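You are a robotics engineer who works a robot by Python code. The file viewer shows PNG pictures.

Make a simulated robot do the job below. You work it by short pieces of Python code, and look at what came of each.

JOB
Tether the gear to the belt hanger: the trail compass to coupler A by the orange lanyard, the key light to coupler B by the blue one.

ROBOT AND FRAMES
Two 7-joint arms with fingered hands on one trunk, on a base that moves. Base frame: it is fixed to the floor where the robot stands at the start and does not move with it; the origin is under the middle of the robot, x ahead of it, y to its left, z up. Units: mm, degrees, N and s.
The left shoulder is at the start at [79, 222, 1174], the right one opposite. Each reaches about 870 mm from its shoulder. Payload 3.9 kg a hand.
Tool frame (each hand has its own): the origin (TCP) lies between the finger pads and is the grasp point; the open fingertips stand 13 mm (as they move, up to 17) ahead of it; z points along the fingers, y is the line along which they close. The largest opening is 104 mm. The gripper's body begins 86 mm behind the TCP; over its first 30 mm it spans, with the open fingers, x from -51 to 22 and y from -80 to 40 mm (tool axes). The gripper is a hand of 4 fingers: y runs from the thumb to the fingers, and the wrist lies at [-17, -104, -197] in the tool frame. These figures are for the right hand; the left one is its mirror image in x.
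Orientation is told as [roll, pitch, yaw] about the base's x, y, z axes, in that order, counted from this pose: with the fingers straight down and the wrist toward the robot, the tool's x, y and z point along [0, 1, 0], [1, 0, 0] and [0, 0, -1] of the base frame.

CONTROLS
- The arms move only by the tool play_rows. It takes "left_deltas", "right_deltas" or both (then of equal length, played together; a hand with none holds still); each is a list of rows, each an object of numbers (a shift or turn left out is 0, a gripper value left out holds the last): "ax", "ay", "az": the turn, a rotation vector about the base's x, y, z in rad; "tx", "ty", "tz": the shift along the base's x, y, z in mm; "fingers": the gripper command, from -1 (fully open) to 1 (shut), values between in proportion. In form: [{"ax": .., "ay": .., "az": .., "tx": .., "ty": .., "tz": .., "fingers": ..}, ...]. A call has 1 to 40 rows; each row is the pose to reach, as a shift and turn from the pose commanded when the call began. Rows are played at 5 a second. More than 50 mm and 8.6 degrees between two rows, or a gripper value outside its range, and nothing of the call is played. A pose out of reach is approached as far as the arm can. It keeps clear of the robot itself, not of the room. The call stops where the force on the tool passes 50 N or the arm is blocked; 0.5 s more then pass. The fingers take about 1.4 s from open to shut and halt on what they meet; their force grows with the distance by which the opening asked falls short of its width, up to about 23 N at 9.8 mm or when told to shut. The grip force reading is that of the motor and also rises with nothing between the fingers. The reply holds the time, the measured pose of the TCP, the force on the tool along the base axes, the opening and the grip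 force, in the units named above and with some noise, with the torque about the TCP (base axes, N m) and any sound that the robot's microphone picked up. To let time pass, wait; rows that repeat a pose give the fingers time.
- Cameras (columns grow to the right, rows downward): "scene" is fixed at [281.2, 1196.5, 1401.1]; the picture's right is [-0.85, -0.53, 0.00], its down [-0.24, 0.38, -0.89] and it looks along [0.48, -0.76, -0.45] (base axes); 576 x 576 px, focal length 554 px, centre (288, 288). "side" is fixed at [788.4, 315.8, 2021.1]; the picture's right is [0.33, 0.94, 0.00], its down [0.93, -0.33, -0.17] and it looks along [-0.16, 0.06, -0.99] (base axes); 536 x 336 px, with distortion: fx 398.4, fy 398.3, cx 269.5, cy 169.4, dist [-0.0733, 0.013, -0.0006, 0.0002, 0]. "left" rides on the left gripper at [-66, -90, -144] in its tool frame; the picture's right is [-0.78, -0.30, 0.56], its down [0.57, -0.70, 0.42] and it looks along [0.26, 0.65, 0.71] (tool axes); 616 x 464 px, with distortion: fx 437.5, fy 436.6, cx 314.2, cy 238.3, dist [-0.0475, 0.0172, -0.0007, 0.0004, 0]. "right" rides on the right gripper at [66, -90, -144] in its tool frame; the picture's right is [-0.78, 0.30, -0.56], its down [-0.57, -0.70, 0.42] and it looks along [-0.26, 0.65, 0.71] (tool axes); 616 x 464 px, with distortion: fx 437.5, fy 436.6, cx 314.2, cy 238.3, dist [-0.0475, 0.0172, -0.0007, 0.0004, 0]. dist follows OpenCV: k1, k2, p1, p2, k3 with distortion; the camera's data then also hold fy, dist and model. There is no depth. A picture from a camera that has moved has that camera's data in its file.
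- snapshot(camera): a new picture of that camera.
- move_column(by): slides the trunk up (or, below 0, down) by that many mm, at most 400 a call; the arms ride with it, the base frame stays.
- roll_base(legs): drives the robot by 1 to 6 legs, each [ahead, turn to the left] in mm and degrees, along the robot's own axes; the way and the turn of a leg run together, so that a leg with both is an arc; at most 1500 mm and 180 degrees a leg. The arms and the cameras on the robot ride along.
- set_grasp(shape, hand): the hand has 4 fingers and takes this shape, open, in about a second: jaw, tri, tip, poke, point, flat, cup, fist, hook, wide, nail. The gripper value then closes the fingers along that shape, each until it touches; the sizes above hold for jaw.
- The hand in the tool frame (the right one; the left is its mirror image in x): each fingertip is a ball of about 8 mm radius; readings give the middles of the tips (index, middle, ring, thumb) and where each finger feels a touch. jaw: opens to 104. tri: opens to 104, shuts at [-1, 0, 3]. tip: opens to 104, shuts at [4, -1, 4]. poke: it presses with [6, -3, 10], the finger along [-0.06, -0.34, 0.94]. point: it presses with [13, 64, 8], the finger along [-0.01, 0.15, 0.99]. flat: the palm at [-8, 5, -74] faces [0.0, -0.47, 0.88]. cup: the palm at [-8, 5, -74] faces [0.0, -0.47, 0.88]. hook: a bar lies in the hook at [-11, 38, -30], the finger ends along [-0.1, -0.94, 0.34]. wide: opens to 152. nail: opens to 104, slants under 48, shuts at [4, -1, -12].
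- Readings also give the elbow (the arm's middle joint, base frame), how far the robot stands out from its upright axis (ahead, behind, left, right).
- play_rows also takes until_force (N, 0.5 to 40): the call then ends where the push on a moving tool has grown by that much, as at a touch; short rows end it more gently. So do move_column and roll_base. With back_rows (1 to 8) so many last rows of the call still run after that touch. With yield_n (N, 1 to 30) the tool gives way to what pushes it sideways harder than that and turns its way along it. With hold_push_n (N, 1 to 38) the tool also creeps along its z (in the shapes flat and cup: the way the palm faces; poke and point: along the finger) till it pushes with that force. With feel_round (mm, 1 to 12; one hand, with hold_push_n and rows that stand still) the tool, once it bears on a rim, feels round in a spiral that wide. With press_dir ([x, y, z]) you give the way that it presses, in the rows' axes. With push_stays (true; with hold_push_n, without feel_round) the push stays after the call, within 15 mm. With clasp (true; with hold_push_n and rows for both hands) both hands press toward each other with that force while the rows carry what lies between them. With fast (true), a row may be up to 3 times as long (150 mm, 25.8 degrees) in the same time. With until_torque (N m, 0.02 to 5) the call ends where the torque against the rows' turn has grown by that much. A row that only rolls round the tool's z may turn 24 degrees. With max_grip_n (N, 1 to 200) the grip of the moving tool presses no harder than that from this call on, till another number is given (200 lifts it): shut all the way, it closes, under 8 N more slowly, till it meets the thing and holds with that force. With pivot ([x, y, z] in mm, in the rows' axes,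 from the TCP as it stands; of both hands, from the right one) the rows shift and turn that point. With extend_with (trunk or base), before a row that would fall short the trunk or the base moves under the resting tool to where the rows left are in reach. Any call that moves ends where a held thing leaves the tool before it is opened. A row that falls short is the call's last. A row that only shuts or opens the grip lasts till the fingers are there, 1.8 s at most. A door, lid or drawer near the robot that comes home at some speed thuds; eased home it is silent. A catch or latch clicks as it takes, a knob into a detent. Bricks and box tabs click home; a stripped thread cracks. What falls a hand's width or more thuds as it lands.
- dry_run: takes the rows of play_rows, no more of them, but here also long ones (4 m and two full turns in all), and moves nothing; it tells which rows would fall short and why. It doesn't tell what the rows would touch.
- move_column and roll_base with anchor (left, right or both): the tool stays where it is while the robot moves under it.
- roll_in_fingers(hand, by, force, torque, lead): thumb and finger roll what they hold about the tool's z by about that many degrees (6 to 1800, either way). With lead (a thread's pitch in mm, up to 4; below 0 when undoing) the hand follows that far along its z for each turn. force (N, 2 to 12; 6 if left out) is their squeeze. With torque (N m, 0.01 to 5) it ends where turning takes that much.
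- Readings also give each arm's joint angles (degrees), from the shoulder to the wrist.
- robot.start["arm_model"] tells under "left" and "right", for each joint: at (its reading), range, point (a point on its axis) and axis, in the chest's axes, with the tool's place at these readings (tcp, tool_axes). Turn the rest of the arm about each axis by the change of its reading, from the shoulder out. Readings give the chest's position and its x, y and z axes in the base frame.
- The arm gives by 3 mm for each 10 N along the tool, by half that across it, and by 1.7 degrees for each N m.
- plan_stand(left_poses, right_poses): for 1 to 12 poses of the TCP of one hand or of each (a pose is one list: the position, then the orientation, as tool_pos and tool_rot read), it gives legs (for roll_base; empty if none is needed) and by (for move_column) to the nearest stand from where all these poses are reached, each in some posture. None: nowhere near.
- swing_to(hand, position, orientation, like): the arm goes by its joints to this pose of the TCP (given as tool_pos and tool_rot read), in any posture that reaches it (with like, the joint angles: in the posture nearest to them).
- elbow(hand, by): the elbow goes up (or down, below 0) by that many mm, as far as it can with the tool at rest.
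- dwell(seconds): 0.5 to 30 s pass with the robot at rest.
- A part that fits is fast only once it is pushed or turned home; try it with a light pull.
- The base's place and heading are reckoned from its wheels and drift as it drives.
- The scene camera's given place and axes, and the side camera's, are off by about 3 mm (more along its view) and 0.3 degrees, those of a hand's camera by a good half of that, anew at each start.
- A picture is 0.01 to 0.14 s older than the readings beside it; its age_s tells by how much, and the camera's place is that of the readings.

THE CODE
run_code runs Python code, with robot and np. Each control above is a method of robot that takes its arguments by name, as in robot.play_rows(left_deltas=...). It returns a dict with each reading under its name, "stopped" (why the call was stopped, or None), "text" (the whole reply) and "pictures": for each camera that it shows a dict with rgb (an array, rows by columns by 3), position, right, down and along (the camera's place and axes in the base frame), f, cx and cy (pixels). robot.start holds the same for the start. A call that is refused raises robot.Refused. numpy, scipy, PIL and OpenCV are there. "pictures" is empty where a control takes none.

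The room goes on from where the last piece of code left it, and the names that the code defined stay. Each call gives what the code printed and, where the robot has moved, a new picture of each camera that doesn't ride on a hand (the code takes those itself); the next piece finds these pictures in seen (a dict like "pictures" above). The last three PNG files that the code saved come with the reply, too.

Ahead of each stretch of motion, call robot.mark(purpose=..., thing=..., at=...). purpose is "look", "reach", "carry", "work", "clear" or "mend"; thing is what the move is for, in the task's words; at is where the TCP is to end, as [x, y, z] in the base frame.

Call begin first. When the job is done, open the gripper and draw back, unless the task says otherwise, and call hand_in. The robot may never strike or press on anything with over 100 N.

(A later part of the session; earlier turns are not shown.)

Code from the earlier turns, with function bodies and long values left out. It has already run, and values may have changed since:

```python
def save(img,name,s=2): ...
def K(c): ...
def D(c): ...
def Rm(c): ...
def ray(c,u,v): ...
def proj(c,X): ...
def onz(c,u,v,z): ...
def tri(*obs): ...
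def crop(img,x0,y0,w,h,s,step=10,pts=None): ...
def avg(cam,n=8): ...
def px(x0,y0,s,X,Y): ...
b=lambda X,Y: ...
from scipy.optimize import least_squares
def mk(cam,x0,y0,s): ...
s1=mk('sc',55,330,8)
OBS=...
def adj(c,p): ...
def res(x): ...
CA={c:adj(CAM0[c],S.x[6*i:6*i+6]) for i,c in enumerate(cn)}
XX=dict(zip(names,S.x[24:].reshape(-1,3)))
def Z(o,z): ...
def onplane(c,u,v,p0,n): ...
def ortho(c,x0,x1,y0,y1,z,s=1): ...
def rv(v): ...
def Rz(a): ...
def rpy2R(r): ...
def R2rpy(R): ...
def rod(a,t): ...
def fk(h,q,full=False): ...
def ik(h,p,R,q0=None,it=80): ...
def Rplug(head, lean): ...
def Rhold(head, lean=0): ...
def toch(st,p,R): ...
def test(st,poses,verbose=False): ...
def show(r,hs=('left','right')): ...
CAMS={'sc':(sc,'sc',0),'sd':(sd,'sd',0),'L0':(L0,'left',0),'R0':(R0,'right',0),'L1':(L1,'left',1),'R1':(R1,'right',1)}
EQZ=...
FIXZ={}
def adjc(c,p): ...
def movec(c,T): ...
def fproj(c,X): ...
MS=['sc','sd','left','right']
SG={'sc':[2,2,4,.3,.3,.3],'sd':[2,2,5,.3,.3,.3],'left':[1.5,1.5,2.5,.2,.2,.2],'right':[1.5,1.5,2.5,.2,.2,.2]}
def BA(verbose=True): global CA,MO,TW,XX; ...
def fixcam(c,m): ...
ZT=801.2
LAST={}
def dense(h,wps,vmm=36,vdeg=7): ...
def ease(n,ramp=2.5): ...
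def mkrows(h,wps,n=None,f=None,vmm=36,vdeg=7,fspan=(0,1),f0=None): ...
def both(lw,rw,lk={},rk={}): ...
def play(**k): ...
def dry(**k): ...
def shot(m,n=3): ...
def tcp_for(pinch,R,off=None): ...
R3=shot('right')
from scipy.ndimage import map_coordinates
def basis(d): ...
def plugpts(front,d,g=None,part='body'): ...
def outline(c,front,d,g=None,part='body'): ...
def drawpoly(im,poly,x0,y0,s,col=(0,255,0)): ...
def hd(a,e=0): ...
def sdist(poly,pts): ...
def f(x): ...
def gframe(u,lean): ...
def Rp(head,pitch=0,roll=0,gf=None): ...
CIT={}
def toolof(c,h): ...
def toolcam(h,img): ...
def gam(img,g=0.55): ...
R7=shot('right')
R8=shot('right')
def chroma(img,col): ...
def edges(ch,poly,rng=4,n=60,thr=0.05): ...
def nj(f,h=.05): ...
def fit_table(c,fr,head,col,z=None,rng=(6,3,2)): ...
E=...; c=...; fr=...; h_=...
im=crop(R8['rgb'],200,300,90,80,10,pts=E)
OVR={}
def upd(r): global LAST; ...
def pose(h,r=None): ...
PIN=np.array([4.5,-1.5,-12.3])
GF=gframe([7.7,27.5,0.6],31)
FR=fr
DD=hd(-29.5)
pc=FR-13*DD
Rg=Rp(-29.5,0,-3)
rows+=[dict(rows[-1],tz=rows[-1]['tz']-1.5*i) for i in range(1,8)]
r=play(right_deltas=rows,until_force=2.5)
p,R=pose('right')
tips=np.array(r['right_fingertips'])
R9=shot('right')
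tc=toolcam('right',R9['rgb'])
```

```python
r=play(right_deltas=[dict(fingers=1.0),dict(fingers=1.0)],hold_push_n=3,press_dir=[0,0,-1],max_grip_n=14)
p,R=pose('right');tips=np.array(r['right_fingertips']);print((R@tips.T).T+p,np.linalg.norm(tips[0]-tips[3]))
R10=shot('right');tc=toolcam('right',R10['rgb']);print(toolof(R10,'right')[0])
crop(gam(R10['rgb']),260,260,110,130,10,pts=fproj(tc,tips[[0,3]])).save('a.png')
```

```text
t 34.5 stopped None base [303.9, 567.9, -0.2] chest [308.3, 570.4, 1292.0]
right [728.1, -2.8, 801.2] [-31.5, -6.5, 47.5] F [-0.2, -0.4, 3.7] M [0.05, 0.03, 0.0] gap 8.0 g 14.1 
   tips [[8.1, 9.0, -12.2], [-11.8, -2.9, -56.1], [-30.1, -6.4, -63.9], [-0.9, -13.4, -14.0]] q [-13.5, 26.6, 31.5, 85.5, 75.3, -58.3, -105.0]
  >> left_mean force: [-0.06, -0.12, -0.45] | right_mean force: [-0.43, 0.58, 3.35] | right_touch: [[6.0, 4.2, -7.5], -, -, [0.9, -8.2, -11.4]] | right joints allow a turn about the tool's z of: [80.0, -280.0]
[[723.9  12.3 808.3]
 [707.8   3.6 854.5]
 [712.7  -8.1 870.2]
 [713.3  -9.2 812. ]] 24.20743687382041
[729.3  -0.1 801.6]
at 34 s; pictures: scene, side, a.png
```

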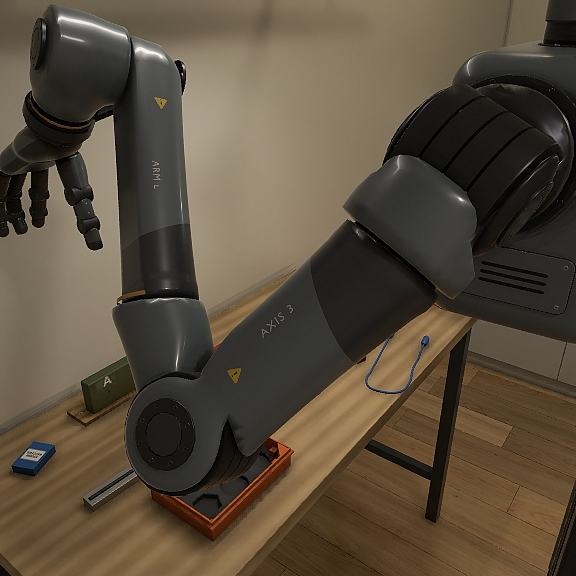

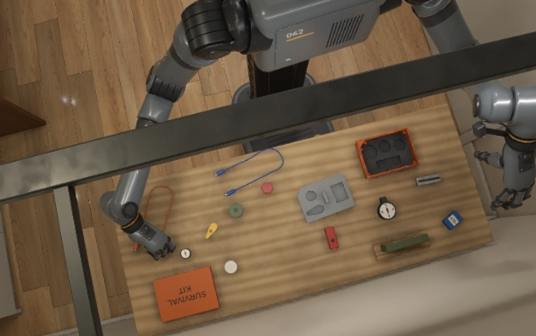

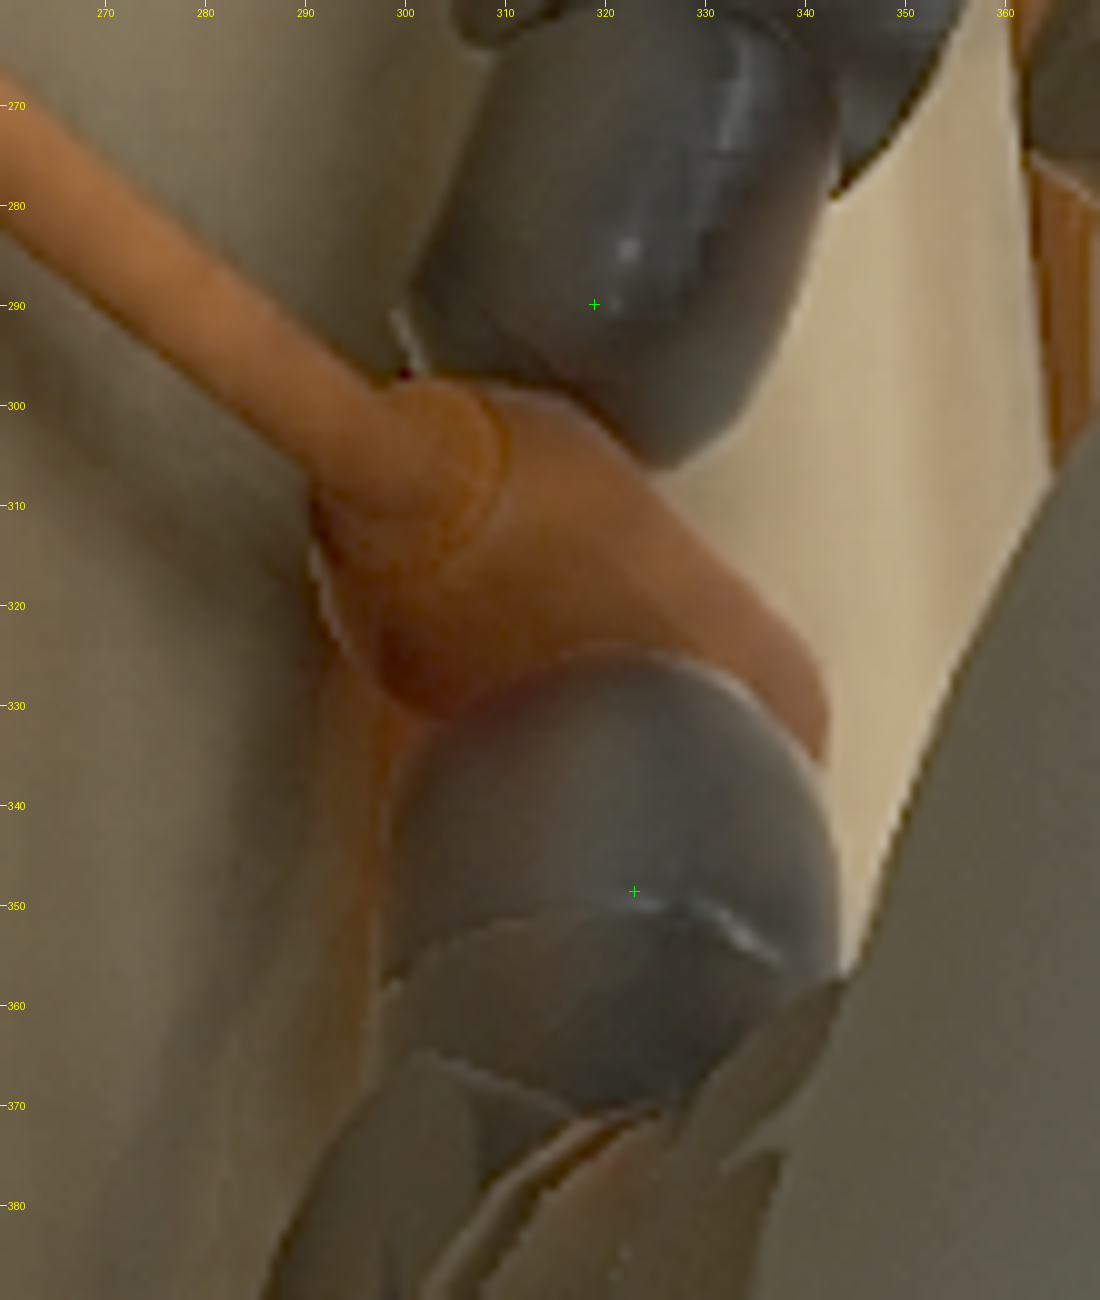

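```python
p,R=pose('right')
robot.mark(purpose='carry',thing='orange lanyard',at=[float(p[0]-8),float(p[1]+5),float(p[2]+40)])
r=play(right_deltas=[dict(tz=3.),dict(tz=9.),dict(tz=17.,tx=-1.,ty=.6),dict(tz=27.,tx=-4.,ty=2.4),dict(tz=40.,tx=-8.,ty=5.)])
p,R=pose('right');tips=np.array(r['right_fingertips']);print((R@tips.T).T+p,np.linalg.norm(tips[0]-tips[3]))
R11=shot('right');tc=toolcam('right',R11['rgb']);print(toolof(R11,'right')[0])
crop(gam(R11['rgb']),260,260,110,130,10,pts=fproj(tc,tips[[0,3]])).save('a.png')
save(R11['rgb'],'b.png',1.5)
```

```text
t 35.9 stopped None base [303.9, 567.9, -0.2] chest [307.6, 569.1, 1292.5]
right [721.0, 2.7, 840.1] [-31.5, -6.5, 47.5] F [0.4, -0.5, 0.9] M [0.01, 0.04, 0.0] gap 7.4 g 6.4 
   tips [[8.1, 9.0, -12.2], [-11.2, -2.2, -57.3], [-29.5, -4.3, -63.8], [-0.7, -14.0, -13.1]] q [-17.4, 26.7, 32.7, 94.6, 74.1, -60.3, -98.6]
  >> right_touch: [[5.2, 4.5, -9.4], -, -, [3.5, -8.4, -12.1]] | right joints allow a turn about the tool's z of: [70.0, -260.0]
[[716.8  17.8 847.2]
 [700.3  10.3 894.2]
 [706.7  -0.7 909. ]
 [706.1  -4.3 850. ]] 24.64244306070321
[721.5   3.6 839. ]
at 36 s; pictures: scene, side, a.png, b.png
```

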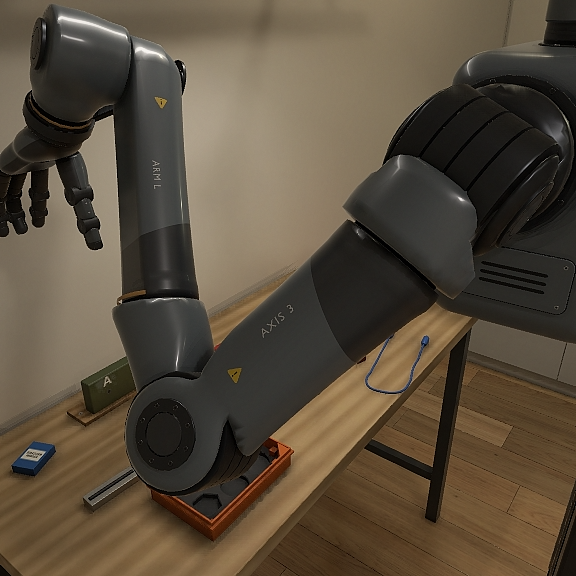

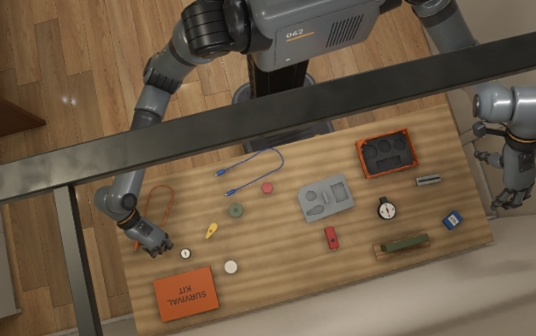

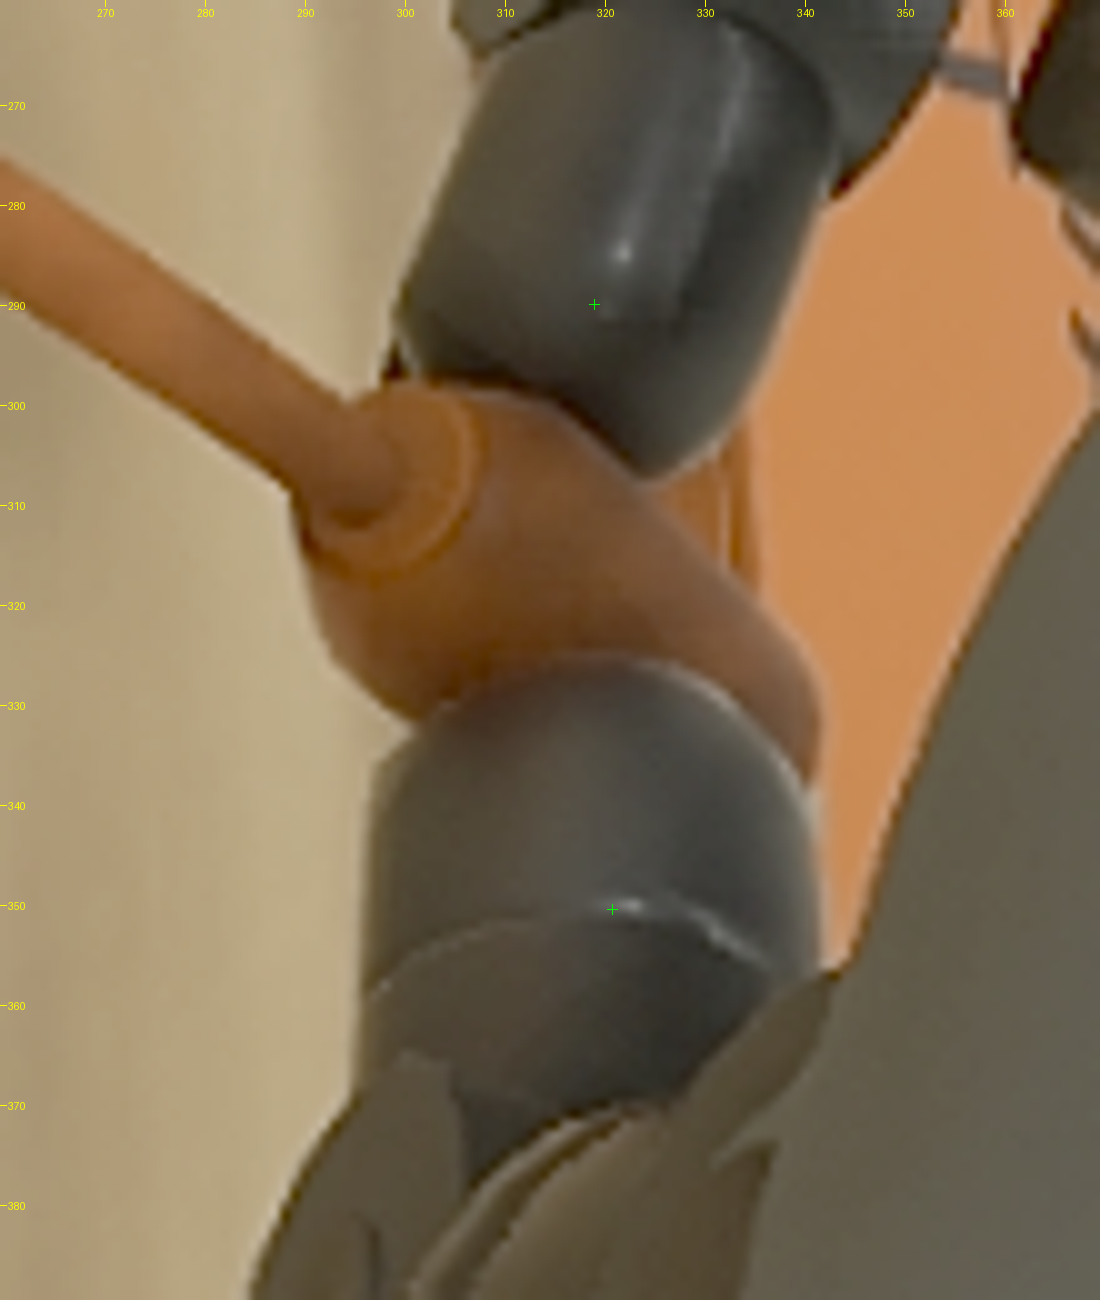

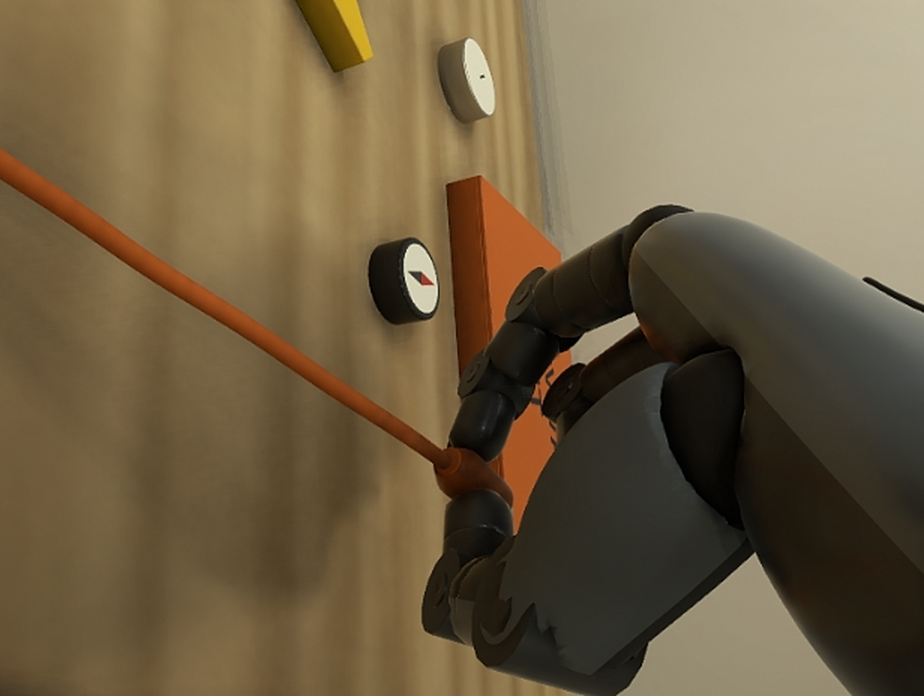

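```python
def plug_in_tool(img,col,x0,prior,pts=None,rng=(4,2.5,2),mask=None):
    # x = centre offset (3, in grasp frame), yaw, pitch ; centre is 13 behind the front face
    tc=toolcam('right',img);ch=chroma(img,col);x=np.array(x0,float)
    def fd(x): d=GF@hd(x[3],x[4]);return PIN+GF@x[:3]+13*d,d
    for rg in rng:
        E=np.array(pts) if pts is not None else edges(ch,outline(tc,*fd(x)),rg,thr=0.12)
        if mask is not None: E=E[[mask(*e) for e in E]]
        f=lambda x:np.r_[sdist(outline(tc,*fd(x)),E)/1.5,(x-x0)/prior]
        S=least_squares(f,x,jac=nj(f),loss='soft_l1',f_scale=.6);x=S.x
    return x,fd(x),E
p,R=pose('right');GF=R.T@Rz(-29.5);PIN=np.array([4.35,-1.95,-10.75])
e=[px(260,260,10,*q) for q in [(385,385),(430,383),(500,390),(550,398),(590,432),(660,495),(720,552),(790,632),(818,690),(818,750),(293,505),(305,570),(330,655),(370,692),(410,718)]]
x,(fr,dd),E=plug_in_tool(R11['rgb'],'o',np.zeros(5),np.array([2,1,1.5,5,8]),pts=e)
print(x,fr,dd*100)
tc=toolcam('right',R11['rgb']);im=crop(gam(R11['rgb']),270,280,90,80,10,pts=np.r_[E,fproj(tc,fr-26*dd)])
for pt in['body','pin']: drawpoly(im,outline(tc,fr,dd,part=pt),270,280,10,(0,255,255))
im.save('a.png')
def W(pinch,head,pitch=0,roll=0): R=Rp(head,pitch,roll);return (tcp_for(pinch,R),R)
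rw=[W([670,20,980],-32,16),W([650,5,1130],-38,32),W([660,10,1275],-45,42)]
Rl=Rhold(-4,6);CC=XX['compass']
lw=[([835,770,1060],Rhold(45,3)),([CC[0]+4,CC[1]+4,900],Rl)]
k=both(lw,rw,dict(f=-0.5,f0=-1,fspan=(.3,.9)),dict(vmm=24))
dry(**k)
st=(308.5,570,0,1292)
test(st,[('r%d'%i,'right',*w) for i,w in enumerate(rw+[W([800,290,1275],-50,42),W([790,340,1200],-50,38),W([720,480,1000],-35,15),W([750,600,880],-10,0)])]+[('l%d'%i,'left',*w) for i,w in enumerate(lw)],True)
```

```text
[ 0.6 -0.8 -1.2  0.2  1.7] [-6.6  0.3 -2.8] [-83.2  23.   50.5]
{'left_deltas': 21, 'right_deltas': 21} right hand would fall short: row 19, 20, 21 (row 19: joint 1, 4 at its end (1 is at the shoulder); short by 19.0 mm and 2.0 degrees; another posture of the arm reaches the last pose; with extend_with the robot looks for a place from which the rows are in reach)
left fingertips at the last pose, as now bent (base frame): [[827.0, 637.0, 895.0], [850.0, 635.0, 896.0], [873.0, 633.0, 903.0], [847.0, 755.0, 898.0]]
right fingertips at the last pose, as now bent (base frame): [[667.0, 19.0, 1274.0], [629.0, 37.0, 1302.0], [623.0, 34.0, 1321.0], [649.0, 3.0, 1277.0]]
r0 [-27.  14.  46. 123.  75. -63. -99.] 21.4 elbow [ 256.  263. 1040.]
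r1 [-25.  11.  60. 138.  77. -63. -94.] 5.8 elbow [ 262.  272. 1034.]
r2 [-18.  23.  64. 144.  64. -63. -74.] -24.9 elbow [ 296.  214. 1046.]
r3 [ 10.   9. -15. 144. -32. -77. -46.] -12.4 elbow [ 459.  314. 1014.]
r4 [ -2.  10. -29. 142. -45. -70. -31.] 1.9 elbow [ 392.  311. 1004.]
r5 [-15.  26. -52. 133. -46. -62.   4.] 10.7 elbow [ 318.  241. 1028.]
r6 [  5.  26. -59. 112. -13. -47.  -0.] 31.7 elbow [ 423.  242. 1025.]
l0 [ 22.  68. -24. 127.  67. -64.   5.] 16.8 elbow [ 483. 1050. 1198.]
l1 [ 31.  48. -41. 100.  83. -65. -58.] 44.0 elbow [ 542.  978. 1132.]
at 36 s; pictures: scene, side, a.png
```

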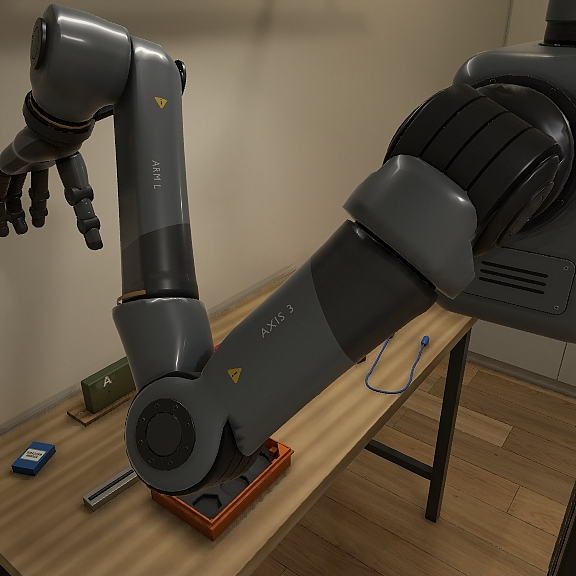

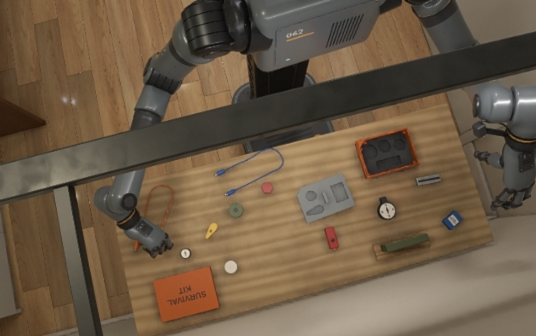

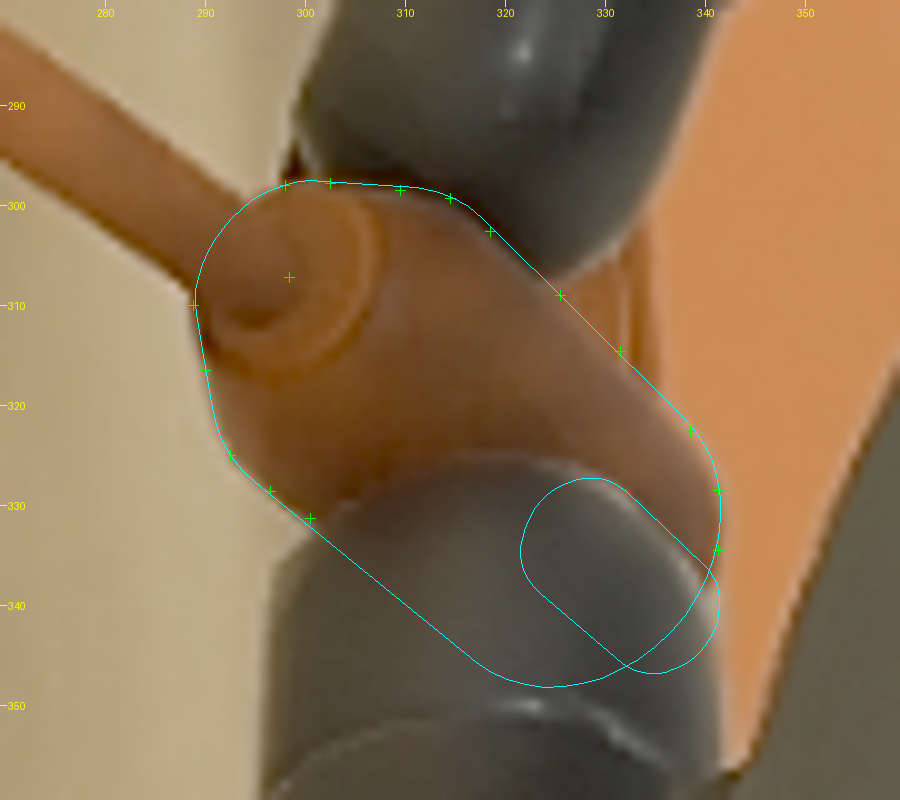

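```python
rw=[W([690,5,980],-28,10),W([690,-5,1130],-22,18),W([720,0,1275],-15,22)]
nx=[W([800,150,1285],-15,22),W([835,290,1270],-15,22),W([810,370,1170],-20,20),W([740,480,1010],-20,12),W([750,590,890],-8,0)]
test(st,[('r%d'%i,'right',*w) for i,w in enumerate(rw+nx)],True)
k=both(lw,rw,dict(f=-0.5,f0=-1,fspan=(.3,.9)),dict(vmm=24))
dry(**k)
dry(right_deltas=mkrows('right',rw+nx,vmm=40))
for w in rw+nx: print((w[0]+w[1]@[-17,-104,-197]).round(0))
```

```text
r0 [-23.  24.  45. 115.  78. -68. -95.] 28.9 elbow [ 277.  216. 1052.]
r1 [-22.  34.  59. 120.  91. -76. -90.] 23.6 elbow [ 284.  167. 1083.]
r2 [-16.  54.  65. 113. 103. -80. -82.] 30.9 elbow [ 326.   98. 1151.]
r3 [-10.  58.  45. 132.  85. -65. -58.] 12.3 elbow [ 360.   90. 1157.]
r4 [  3.  62.  17. 142.  58. -59. -32.] 1.9 elbow [ 417.   87. 1167.]
r5 [  0.  36. -11. 144.  17. -68. -30.] -45.0 elbow [ 409.  180. 1056.]
r6 [ -8.  38. -47. 139. -21. -55.  -4.] 4.9 elbow [ 355.  184. 1052.]
r7 [  5.  28. -58. 116.  -9. -47.  -5.] 28.5 elbow [ 420.  232. 1028.]
{'left_deltas': 20, 'right_deltas': 20} every row is in reach
left fingertips at the last pose, as now bent (base frame): [[827.0, 637.0, 895.0], [850.0, 635.0, 896.0], [873.0, 633.0, 903.0], [847.0, 755.0, 898.0]]
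right fingertips at the last pose, as now bent (base frame): [[721.0, 12.0, 1275.0], [691.0, 5.0, 1314.0], [694.0, -2.0, 1333.0], [715.0, -12.0, 1277.0]]
{'right_deltas': 35} right hand would fall short: row 29, 30, 31, 32, 33, 34, 35 (row 29: joint 1, 2 at its end (1 is at the shoulder); short by 26.0 mm and 1.0 degrees; another posture of the arm reaches the last pose; with extend_with the robot looks for a place from which the rows are in reach)
right fingertips at the last pose, as now bent (base frame): [[750.0, 602.0, 890.0], [737.0, 589.0, 937.0], [748.0, 581.0, 952.0], [748.0, 578.0, 893.0]]
[ 528.  -22. 1117.]
[ 516.  -42. 1247.]
[ 544.  -56. 1382.]
[ 624.   94. 1392.]
[ 659.  234. 1377.]
[ 633.  328. 1282.]
[ 579.  432. 1142.]
[ 633.  506. 1047.]
at 36 s; pictures: scene, side
```

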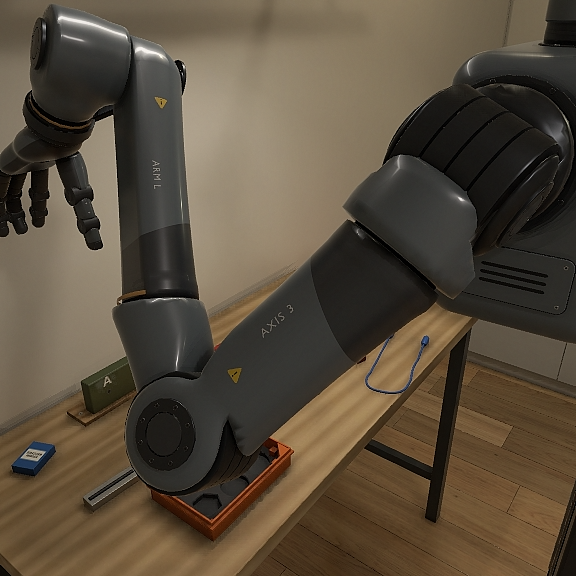

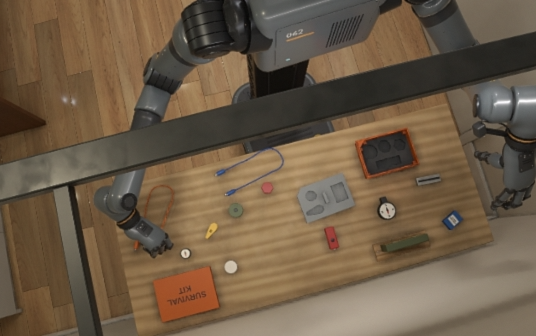

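```python
robot.mark(purpose='carry',thing='orange lanyard',at=rw[-1][0].round(0).tolist())
r=play(**k)
R12=shot('right');L3=shot('left')
crop(gam(R12['rgb']),260,260,110,130,6).save('a.png')
save(np.hstack([L3['rgb'],R12['rgb']]),'b.png',1.4)
save(np.hstack([shot('scene')['rgb'][:336,:],shot('side')['rgb']]),'c.png',1.7)
```

```text
t 40.5 stopped None base [303.9, 567.9, -0.2] chest [307.9, 568.7, 1292.3]
left [842.2, 695.0, 897.8] [5.9, 0.1, -93.9] F [0.2, -0.2, 0.7] M [0.0, -0.01, -0.02] gap 79.3 g 0.1 
   tips [[-11.5, 47.1, 3.5], [11.1, 47.4, 4.0], [34.3, 46.3, -0.3], [-0.2, -46.7, 3.2]] q [22.3, 32.4, -25.1, 98.5, 69.0, -79.6, -62.0]
right [731.0, -3.1, 1272.2] [-53.3, -10.8, 65.5] F [-0.1, -1.1, -0.7] M [0.0, -0.02, -0.01] gap 7.3 g 6.5 
   tips [[8.1, 9.0, -12.2], [-11.2, -2.2, -57.3], [-29.5, -4.3, -63.8], [-0.7, -14.0, -13.1]] q [-15.0, 53.9, 64.5, 113.2, 102.6, -80.8, -82.4]
  >> right_touch: [[4.9, 3.5, -9.1], -, -, [2.3, -8.1, -12.4]] | left joints allow a turn about the tool's z of: [150.0, -120.0] | right joints allow a turn about the tool's z of: [340.0, -130.0]
at 44 s; pictures: scene, side, a.png, b.png, c.png
```

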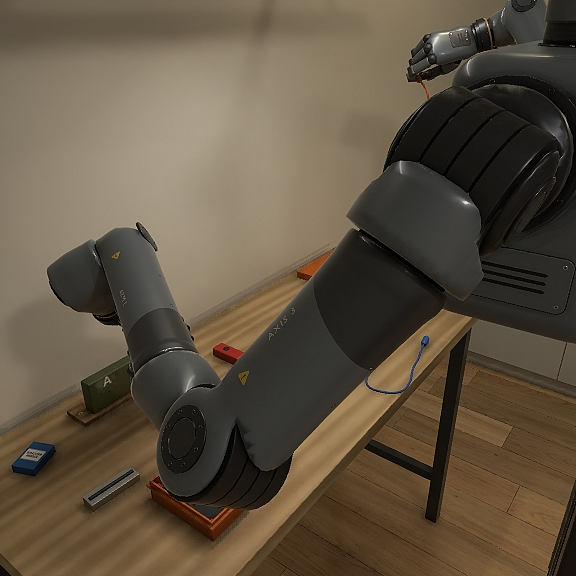

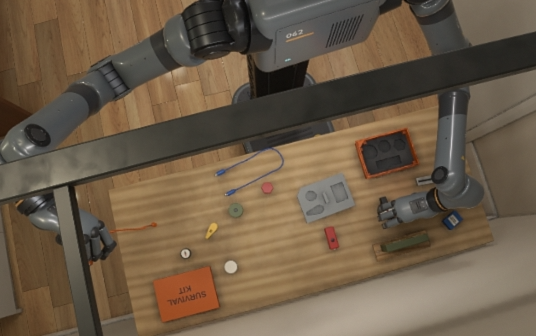

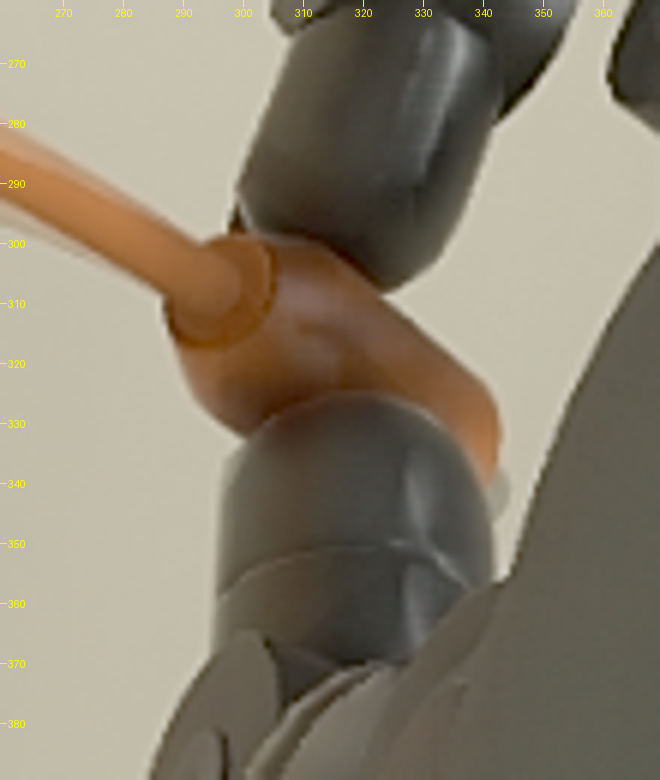

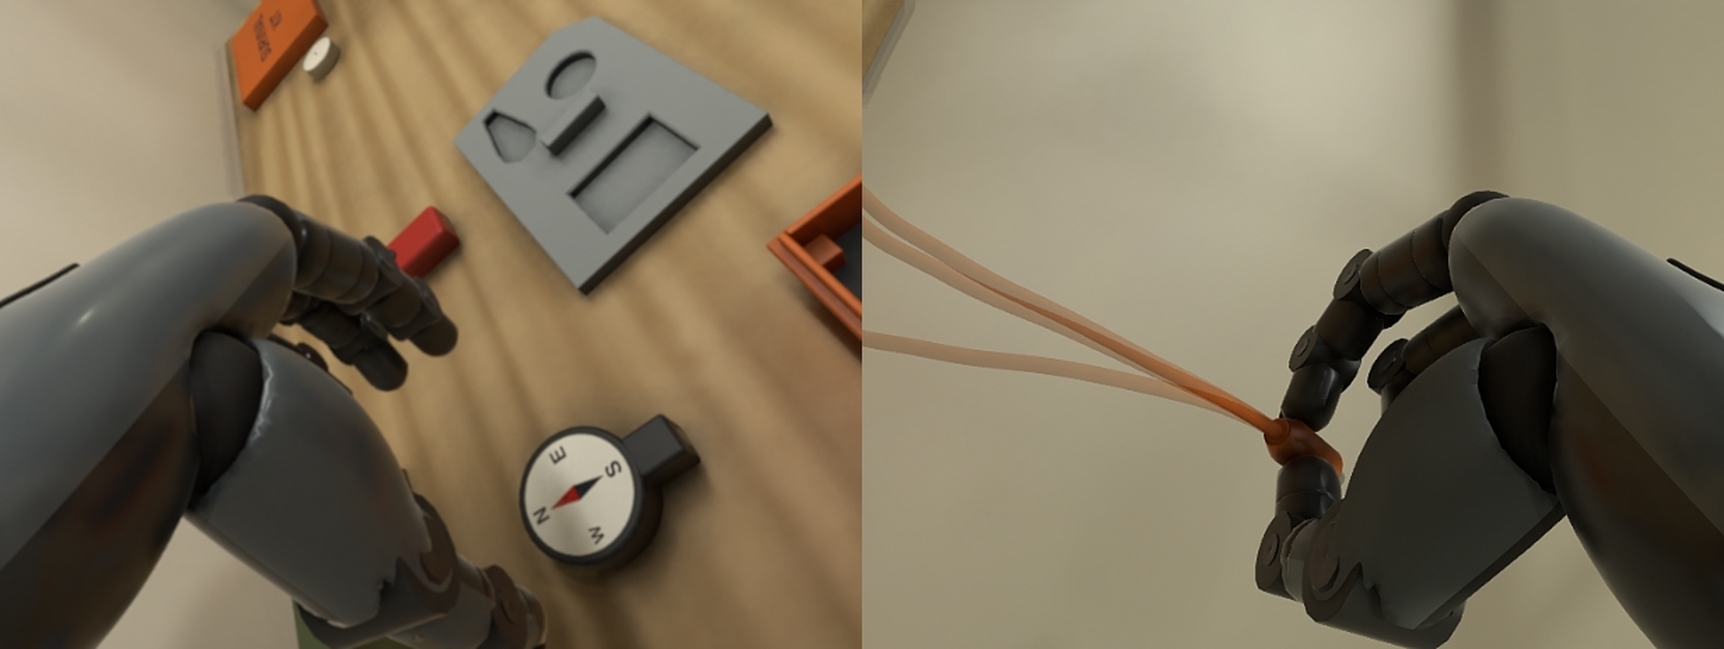

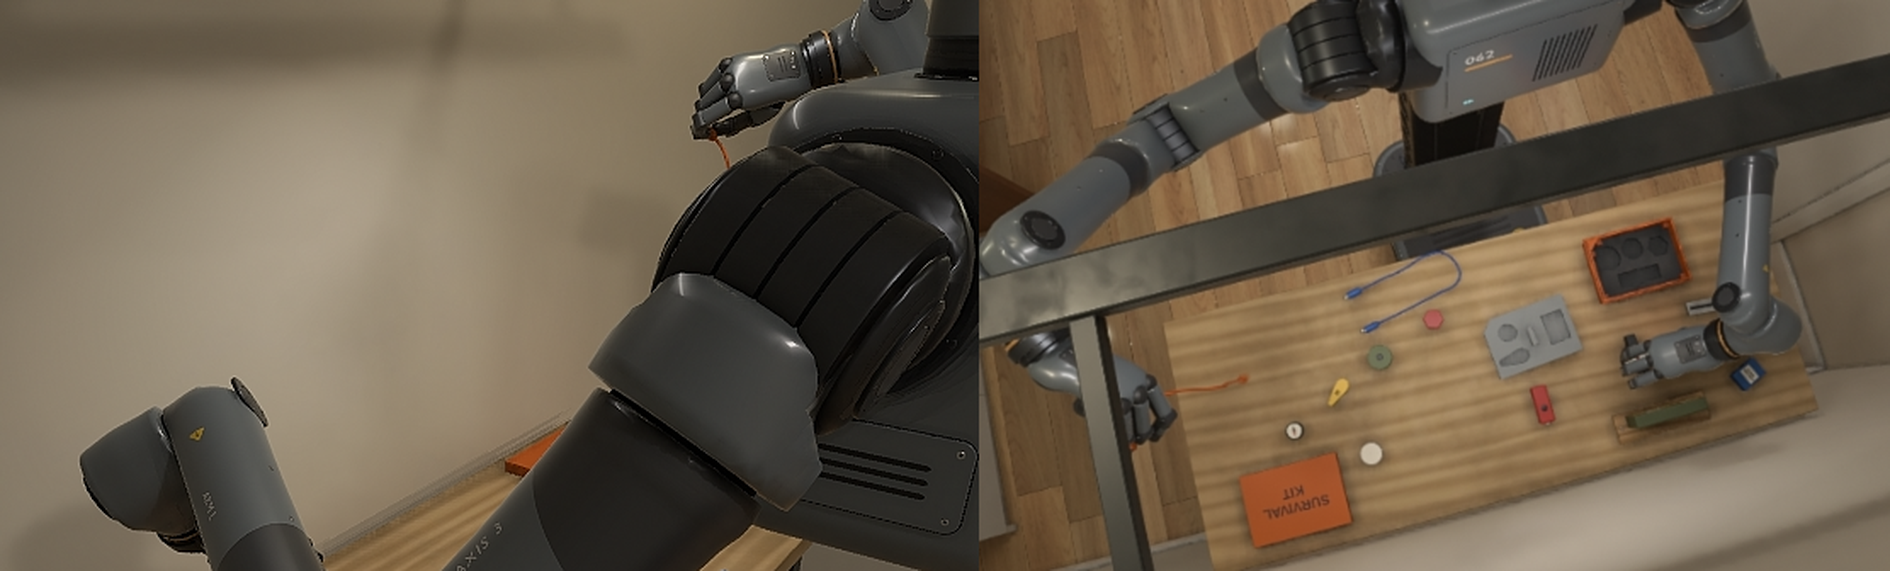

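```python
s_=shot('side',1)
crop(s_['rgb'],100,190,100,70,10).save('a.png')
crop(gam(L3['rgb'],.7),360,280,160,140,9).save('b.png')
crop(L3['rgb'],250,0,366,240,4).save('c.png')
```

```text
at 46 s; pictures: a.png, b.png, c.png
```

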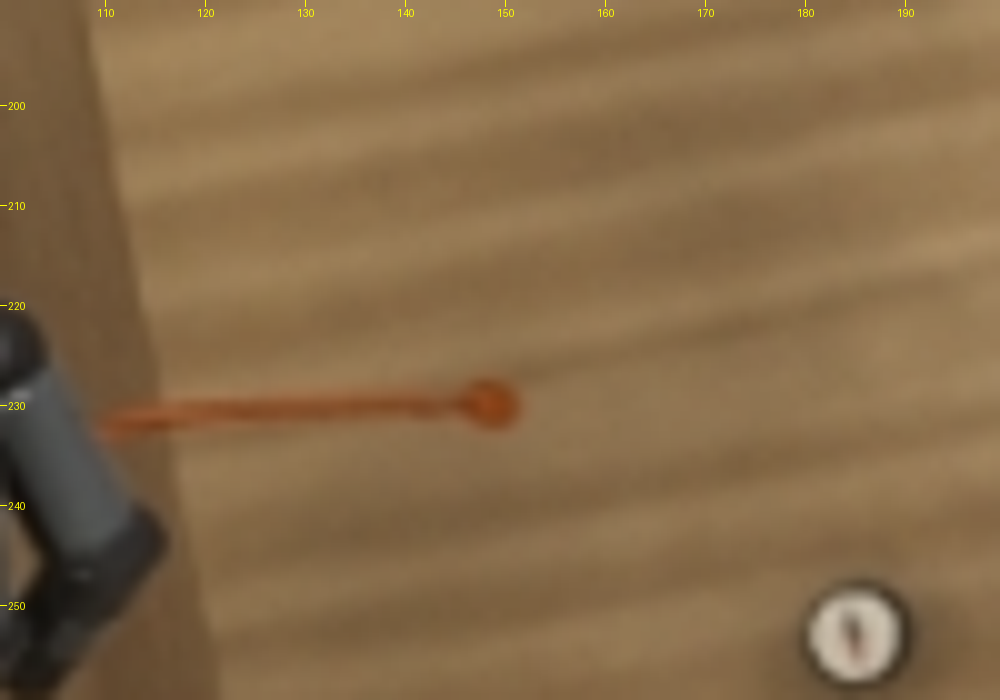

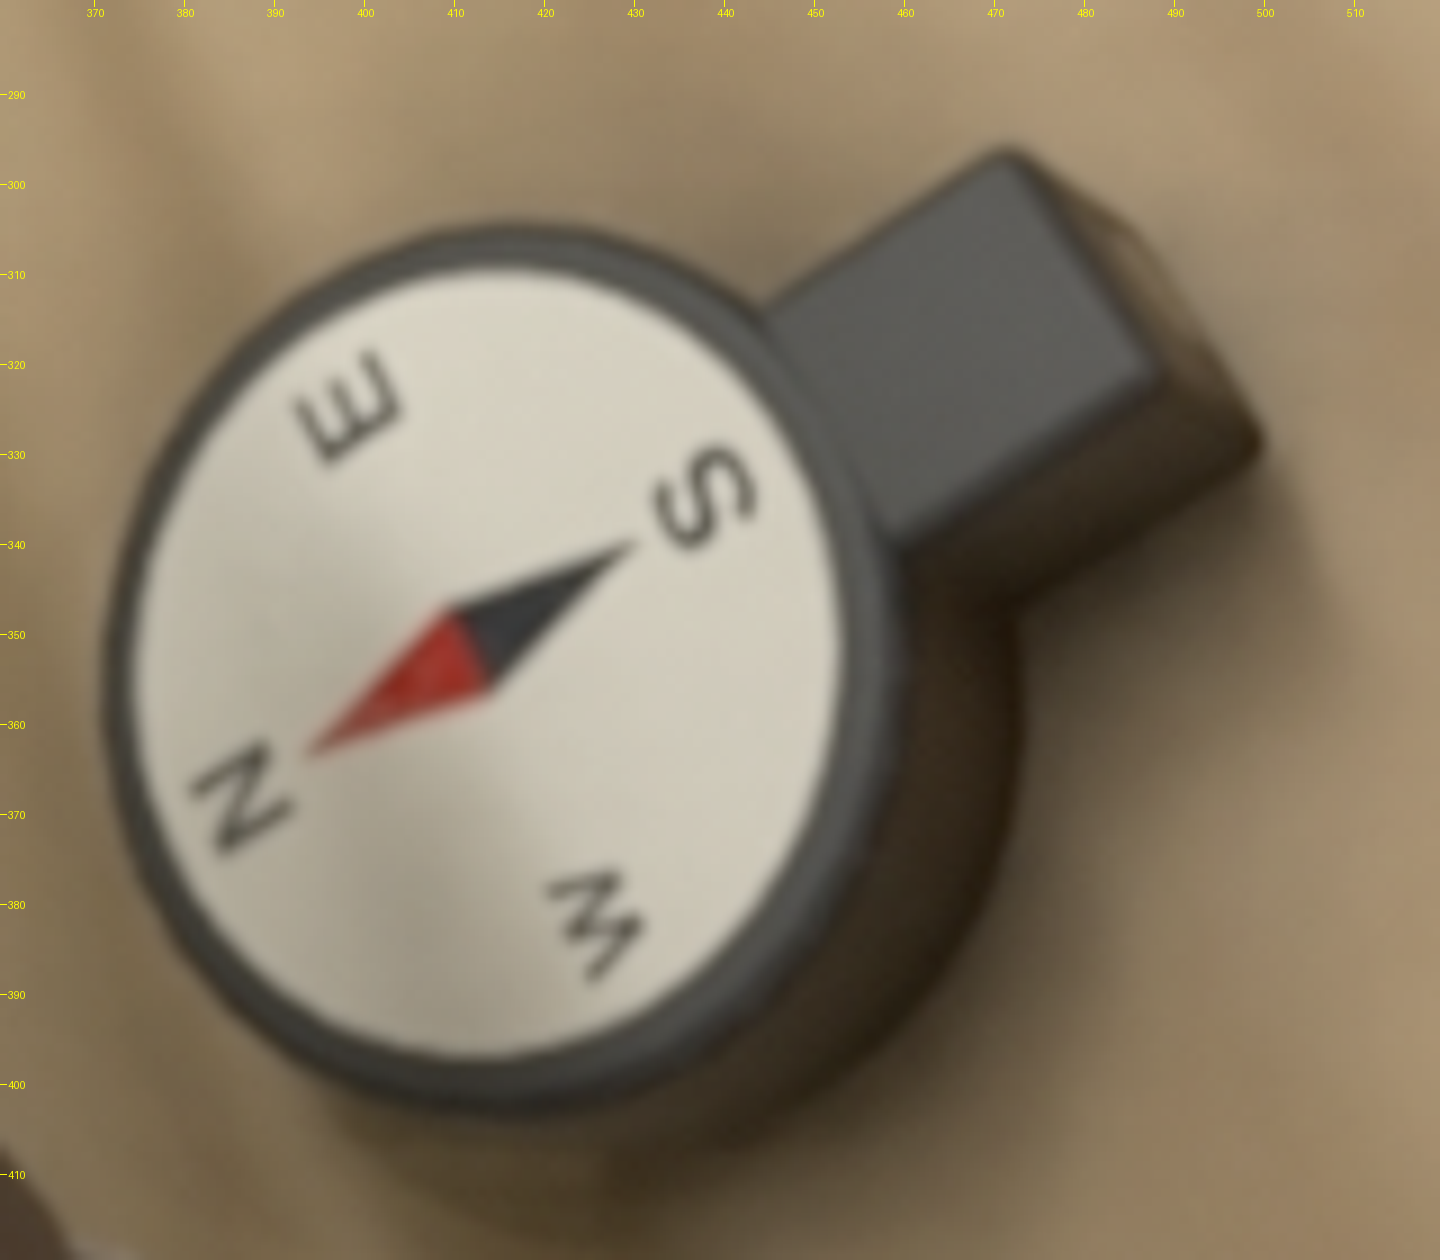

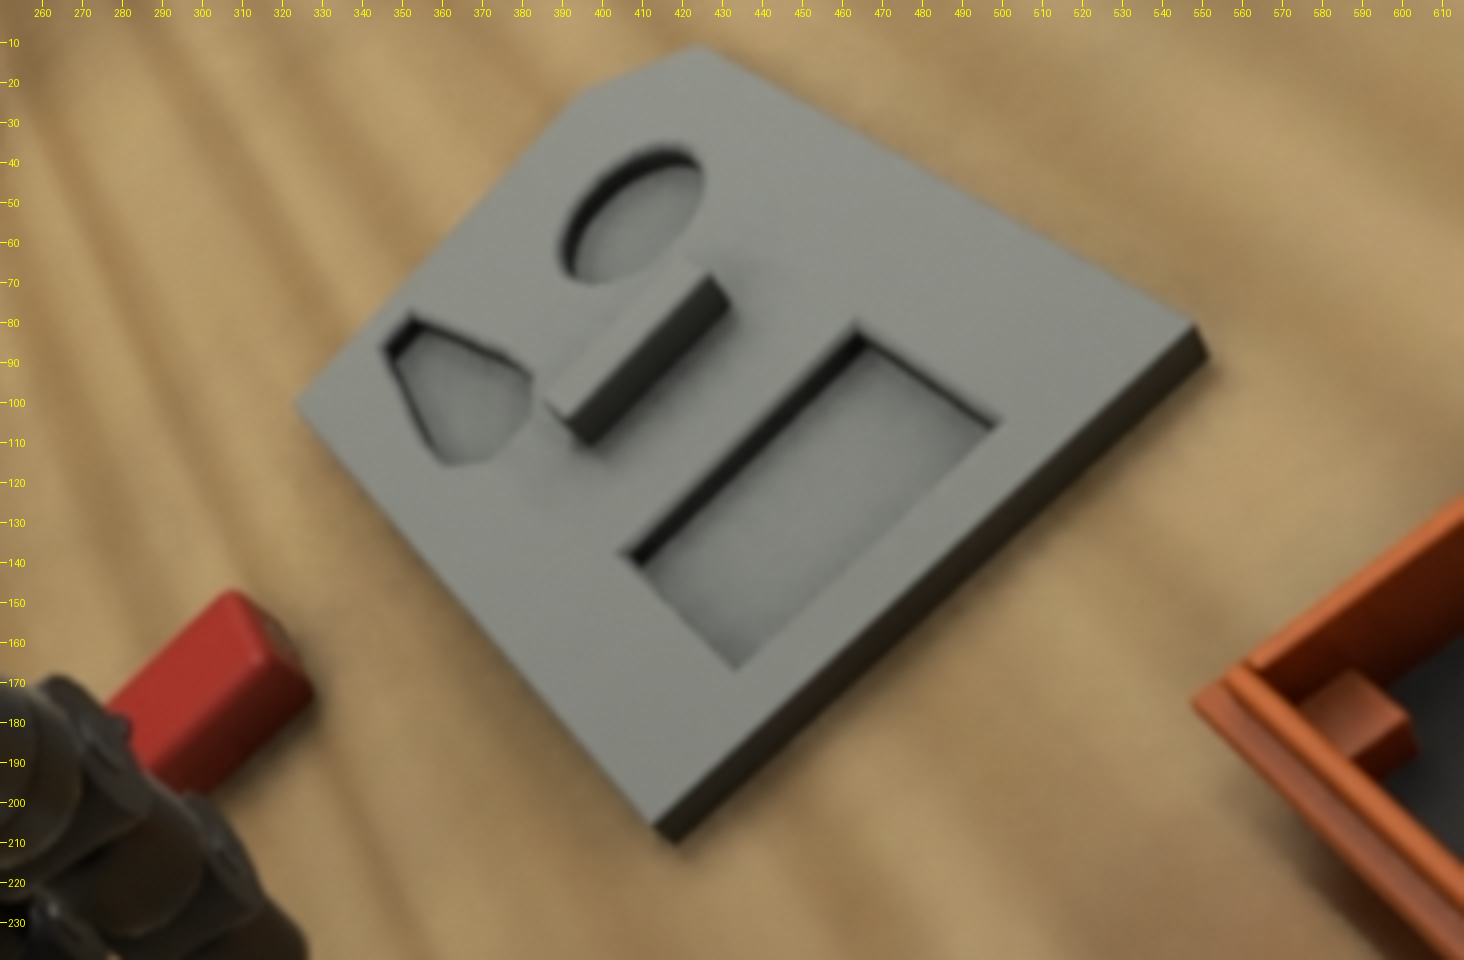

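```python
import inspect
CAMS['L3']=(L3,'left',1)
l4=mk('L3',360,280,9); l5=mk('L3',250,0,4)
OBS['compass'].append(l4(470,652))
OBS['trayBL'].append(l5(651,824));OBS['trayBR'].append(l5(291,402));OBS['trayFL'].append(l5(1196,321))
OBS['candle'].append(('L3',317/1.4-.5,53/1.4-.5))
def BA(verbose=True):
    global CA,XX,MO,TW
    names=list(OBS);hc=[k for k in CAMS if CAMS[k][1] in('left','right')]
    by={k:[(j,u,v) for j,n in enumerate(names) for c,u,v in OBS[n] if c==k] for k in CAMS}
    by={k:np.array(v) for k,v in by.items() if v}
    n0=27+6*len(hc)
    def cams(x):
        o={}
        for k,(c,m,st) in CAMS.items():
            i=MS.index(m);p=x[6*i:6*i+6].copy()
            if k in hc: j=27+6*hc.index(k);p=p+x[j:j+6]
            c=adjc(c,p); o[k]=movec(c,x[24:27]) if st==0 else c
        return o
    def res(x):
        cs=cams(x);X=x[n0:].reshape(-1,3);r=[]
        for k,v in by.items(): r.append(((fproj(cs[k],X[v[:,0].astype(int)])-v[:,1:])/0.4).ravel())
        for i,m in enumerate(MS): r.append(x[6*i:6*i+6]/SG[m])
        r.append(x[24:27]/[20,20,2]); r.append((x[27:n0].reshape(-1,6)/[.7,.7,.7,.07,.07,.07]).ravel())
        Z=lambda n:X[names.index(n),2]
        r.append([(Z(p)-Z(q))/0.3 for p,q in EQZ]); r.append([(Z(p)-z)/s for p,(z,s) in FIXZ.items()])
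        return np.concatenate(r)
    X0=np.array([XX[n] if n in XX else tri(*[(CAMS[c][0],u,v) for c,u,v in OBS[n]])[0] for n in names])
    S=least_squares(res,np.r_[np.zeros(n0),X0.ravel()],loss='soft_l1',max_nfev=30)
    CA=cams(S.x);XX=dict(zip(names,S.x[n0:].reshape(-1,3)));MO={m:S.x[6*i:6*i+6] for i,m in enumerate(MS)};TW=S.x[24:27]
    with np.printoptions(precision=2):
        print(MO,TW,S.cost)
    for n in names:
        e=[np.round(fproj(CA[c],XX[n])[0]-[u,v],1).tolist() for c,u,v in OBS[n]]
        if verbose is True or (verbose and n in verbose) or np.abs(e).max()>1: print(n,XX[n],e)
BA(['compass','trayBL','A','B','klsock','button','lidFLb','blue1','blue2'])
zc=XX['compass'][2]
print('needle',Z(l4(638,541),zc),Z(l4(303,760),zc))
print('neck top',[Z(l4(*q),zc-1.5) for q in [(1008,146),(1165,378),(762,315),(897,550)]])
print('neck bot',[Z(l4(*q),ZT) for q in [(1270,440),(1018,605)]])
rim=np.array([Z(l4(*q),zc) for q in [(500,268),(700,330),(838,640),(740,930),(480,1058),(230,950),(135,690),(240,390)]])
A_=np.c_[2*rim[:,:2],np.ones(8)];s=np.linalg.lstsq(A_,(rim[:,:2]**2).sum(1),rcond=None)[0];print('dial',s[:2],np.sqrt(s[2]+s[0]**2+s[1]**2))
rim=np.array([Z(l4(*q),zc-1) for q in [(520,220),(700,265),(100,690),(200,370),(200,970),(480,1118),(750,1000),(905,660)]])
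A_=np.c_[2*rim[:,:2],np.ones(8)];s=np.linalg.lstsq(A_,(rim[:,:2]**2).sum(1),rcond=None)[0];print('rim',s[:2],np.sqrt(s[2]+s[0]**2+s[1]**2))
print('sock scene',Z(s1(1058,732),ZT+8),Z(s1(1058,732),ZT+9))
print('free end',onz(CA['sd'],149,230,855),onz(CA['sd'],155,225,855))
```

```text
{'sc': array([ 0.36,  0.08, -0.7 , -0.12,  0.12,  0.15]), 'sd': array([ 0.22,  0.04,  2.21, -0.01,  0.41, -0.03]), 'left': array([ 0.87, -1.12, -1.  ,  0.02,  0.09, -0.01]), 'right': array([-0.18, -0.44, -0.41, -0.02,  0.06, -0.13])} [4.85 4.27 0.39] 16.777903306889414
compass [838.3 691.7 820.5] [[0.0, 0.0], [0.1, 0.0], [-0.0, -0.0]]
button [865.  502.8 821.2] [[0.1, -0.1], [-0.0, 0.3], [-0.1, 0.0]]
lidFLb [816.2 133.1 801.9] [[-0.1, -0.5], [0.0, 0.1]]
trayBL [790.6 607.7 808.8] [[0.1, -0.1], [0.1, 0.3], [0.1, 0.0]]
blue1 [627.5 260.9 808.3] [[0.1, -0.0], [-0.0, -0.0]]
blue2 [558.5 251.2 808.3] [[-0.1, -0.1], [0.0, 0.0]]
A [931.7 729.9 838.1] [[0.0, -0.2], [-0.0, 0.1]]
B [927.  670.6 838.2] [[-0.3, 0.2], [0.1, -0.0]]
klsock [824.8 505.6 810.3] [[0.2, 0.1], [0.0, -0.1]]
needle [825.8 692.6 820.5] [851.  690.7 820.5]
neck top [array([795. , 686.6, 819. ]), array([796., 703., 819.]), array([812.4, 685.5, 819. ]), array([813.8, 701.7, 819. ])]
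neck bot [array([795.8, 702.6, 801.2]), array([813.5, 701.6, 801.2])]
dial [838.3 691.4] 23.405119670531658
rim [838.2 691.1] 26.6042486935026
sock scene [796.3 693.2 809.2] [795.4 694.1 810.2]
free end [663.2   4.5 855. ] [655.   25.3 855. ]
at 46 s; pictures: none, as the robot has not moved
```

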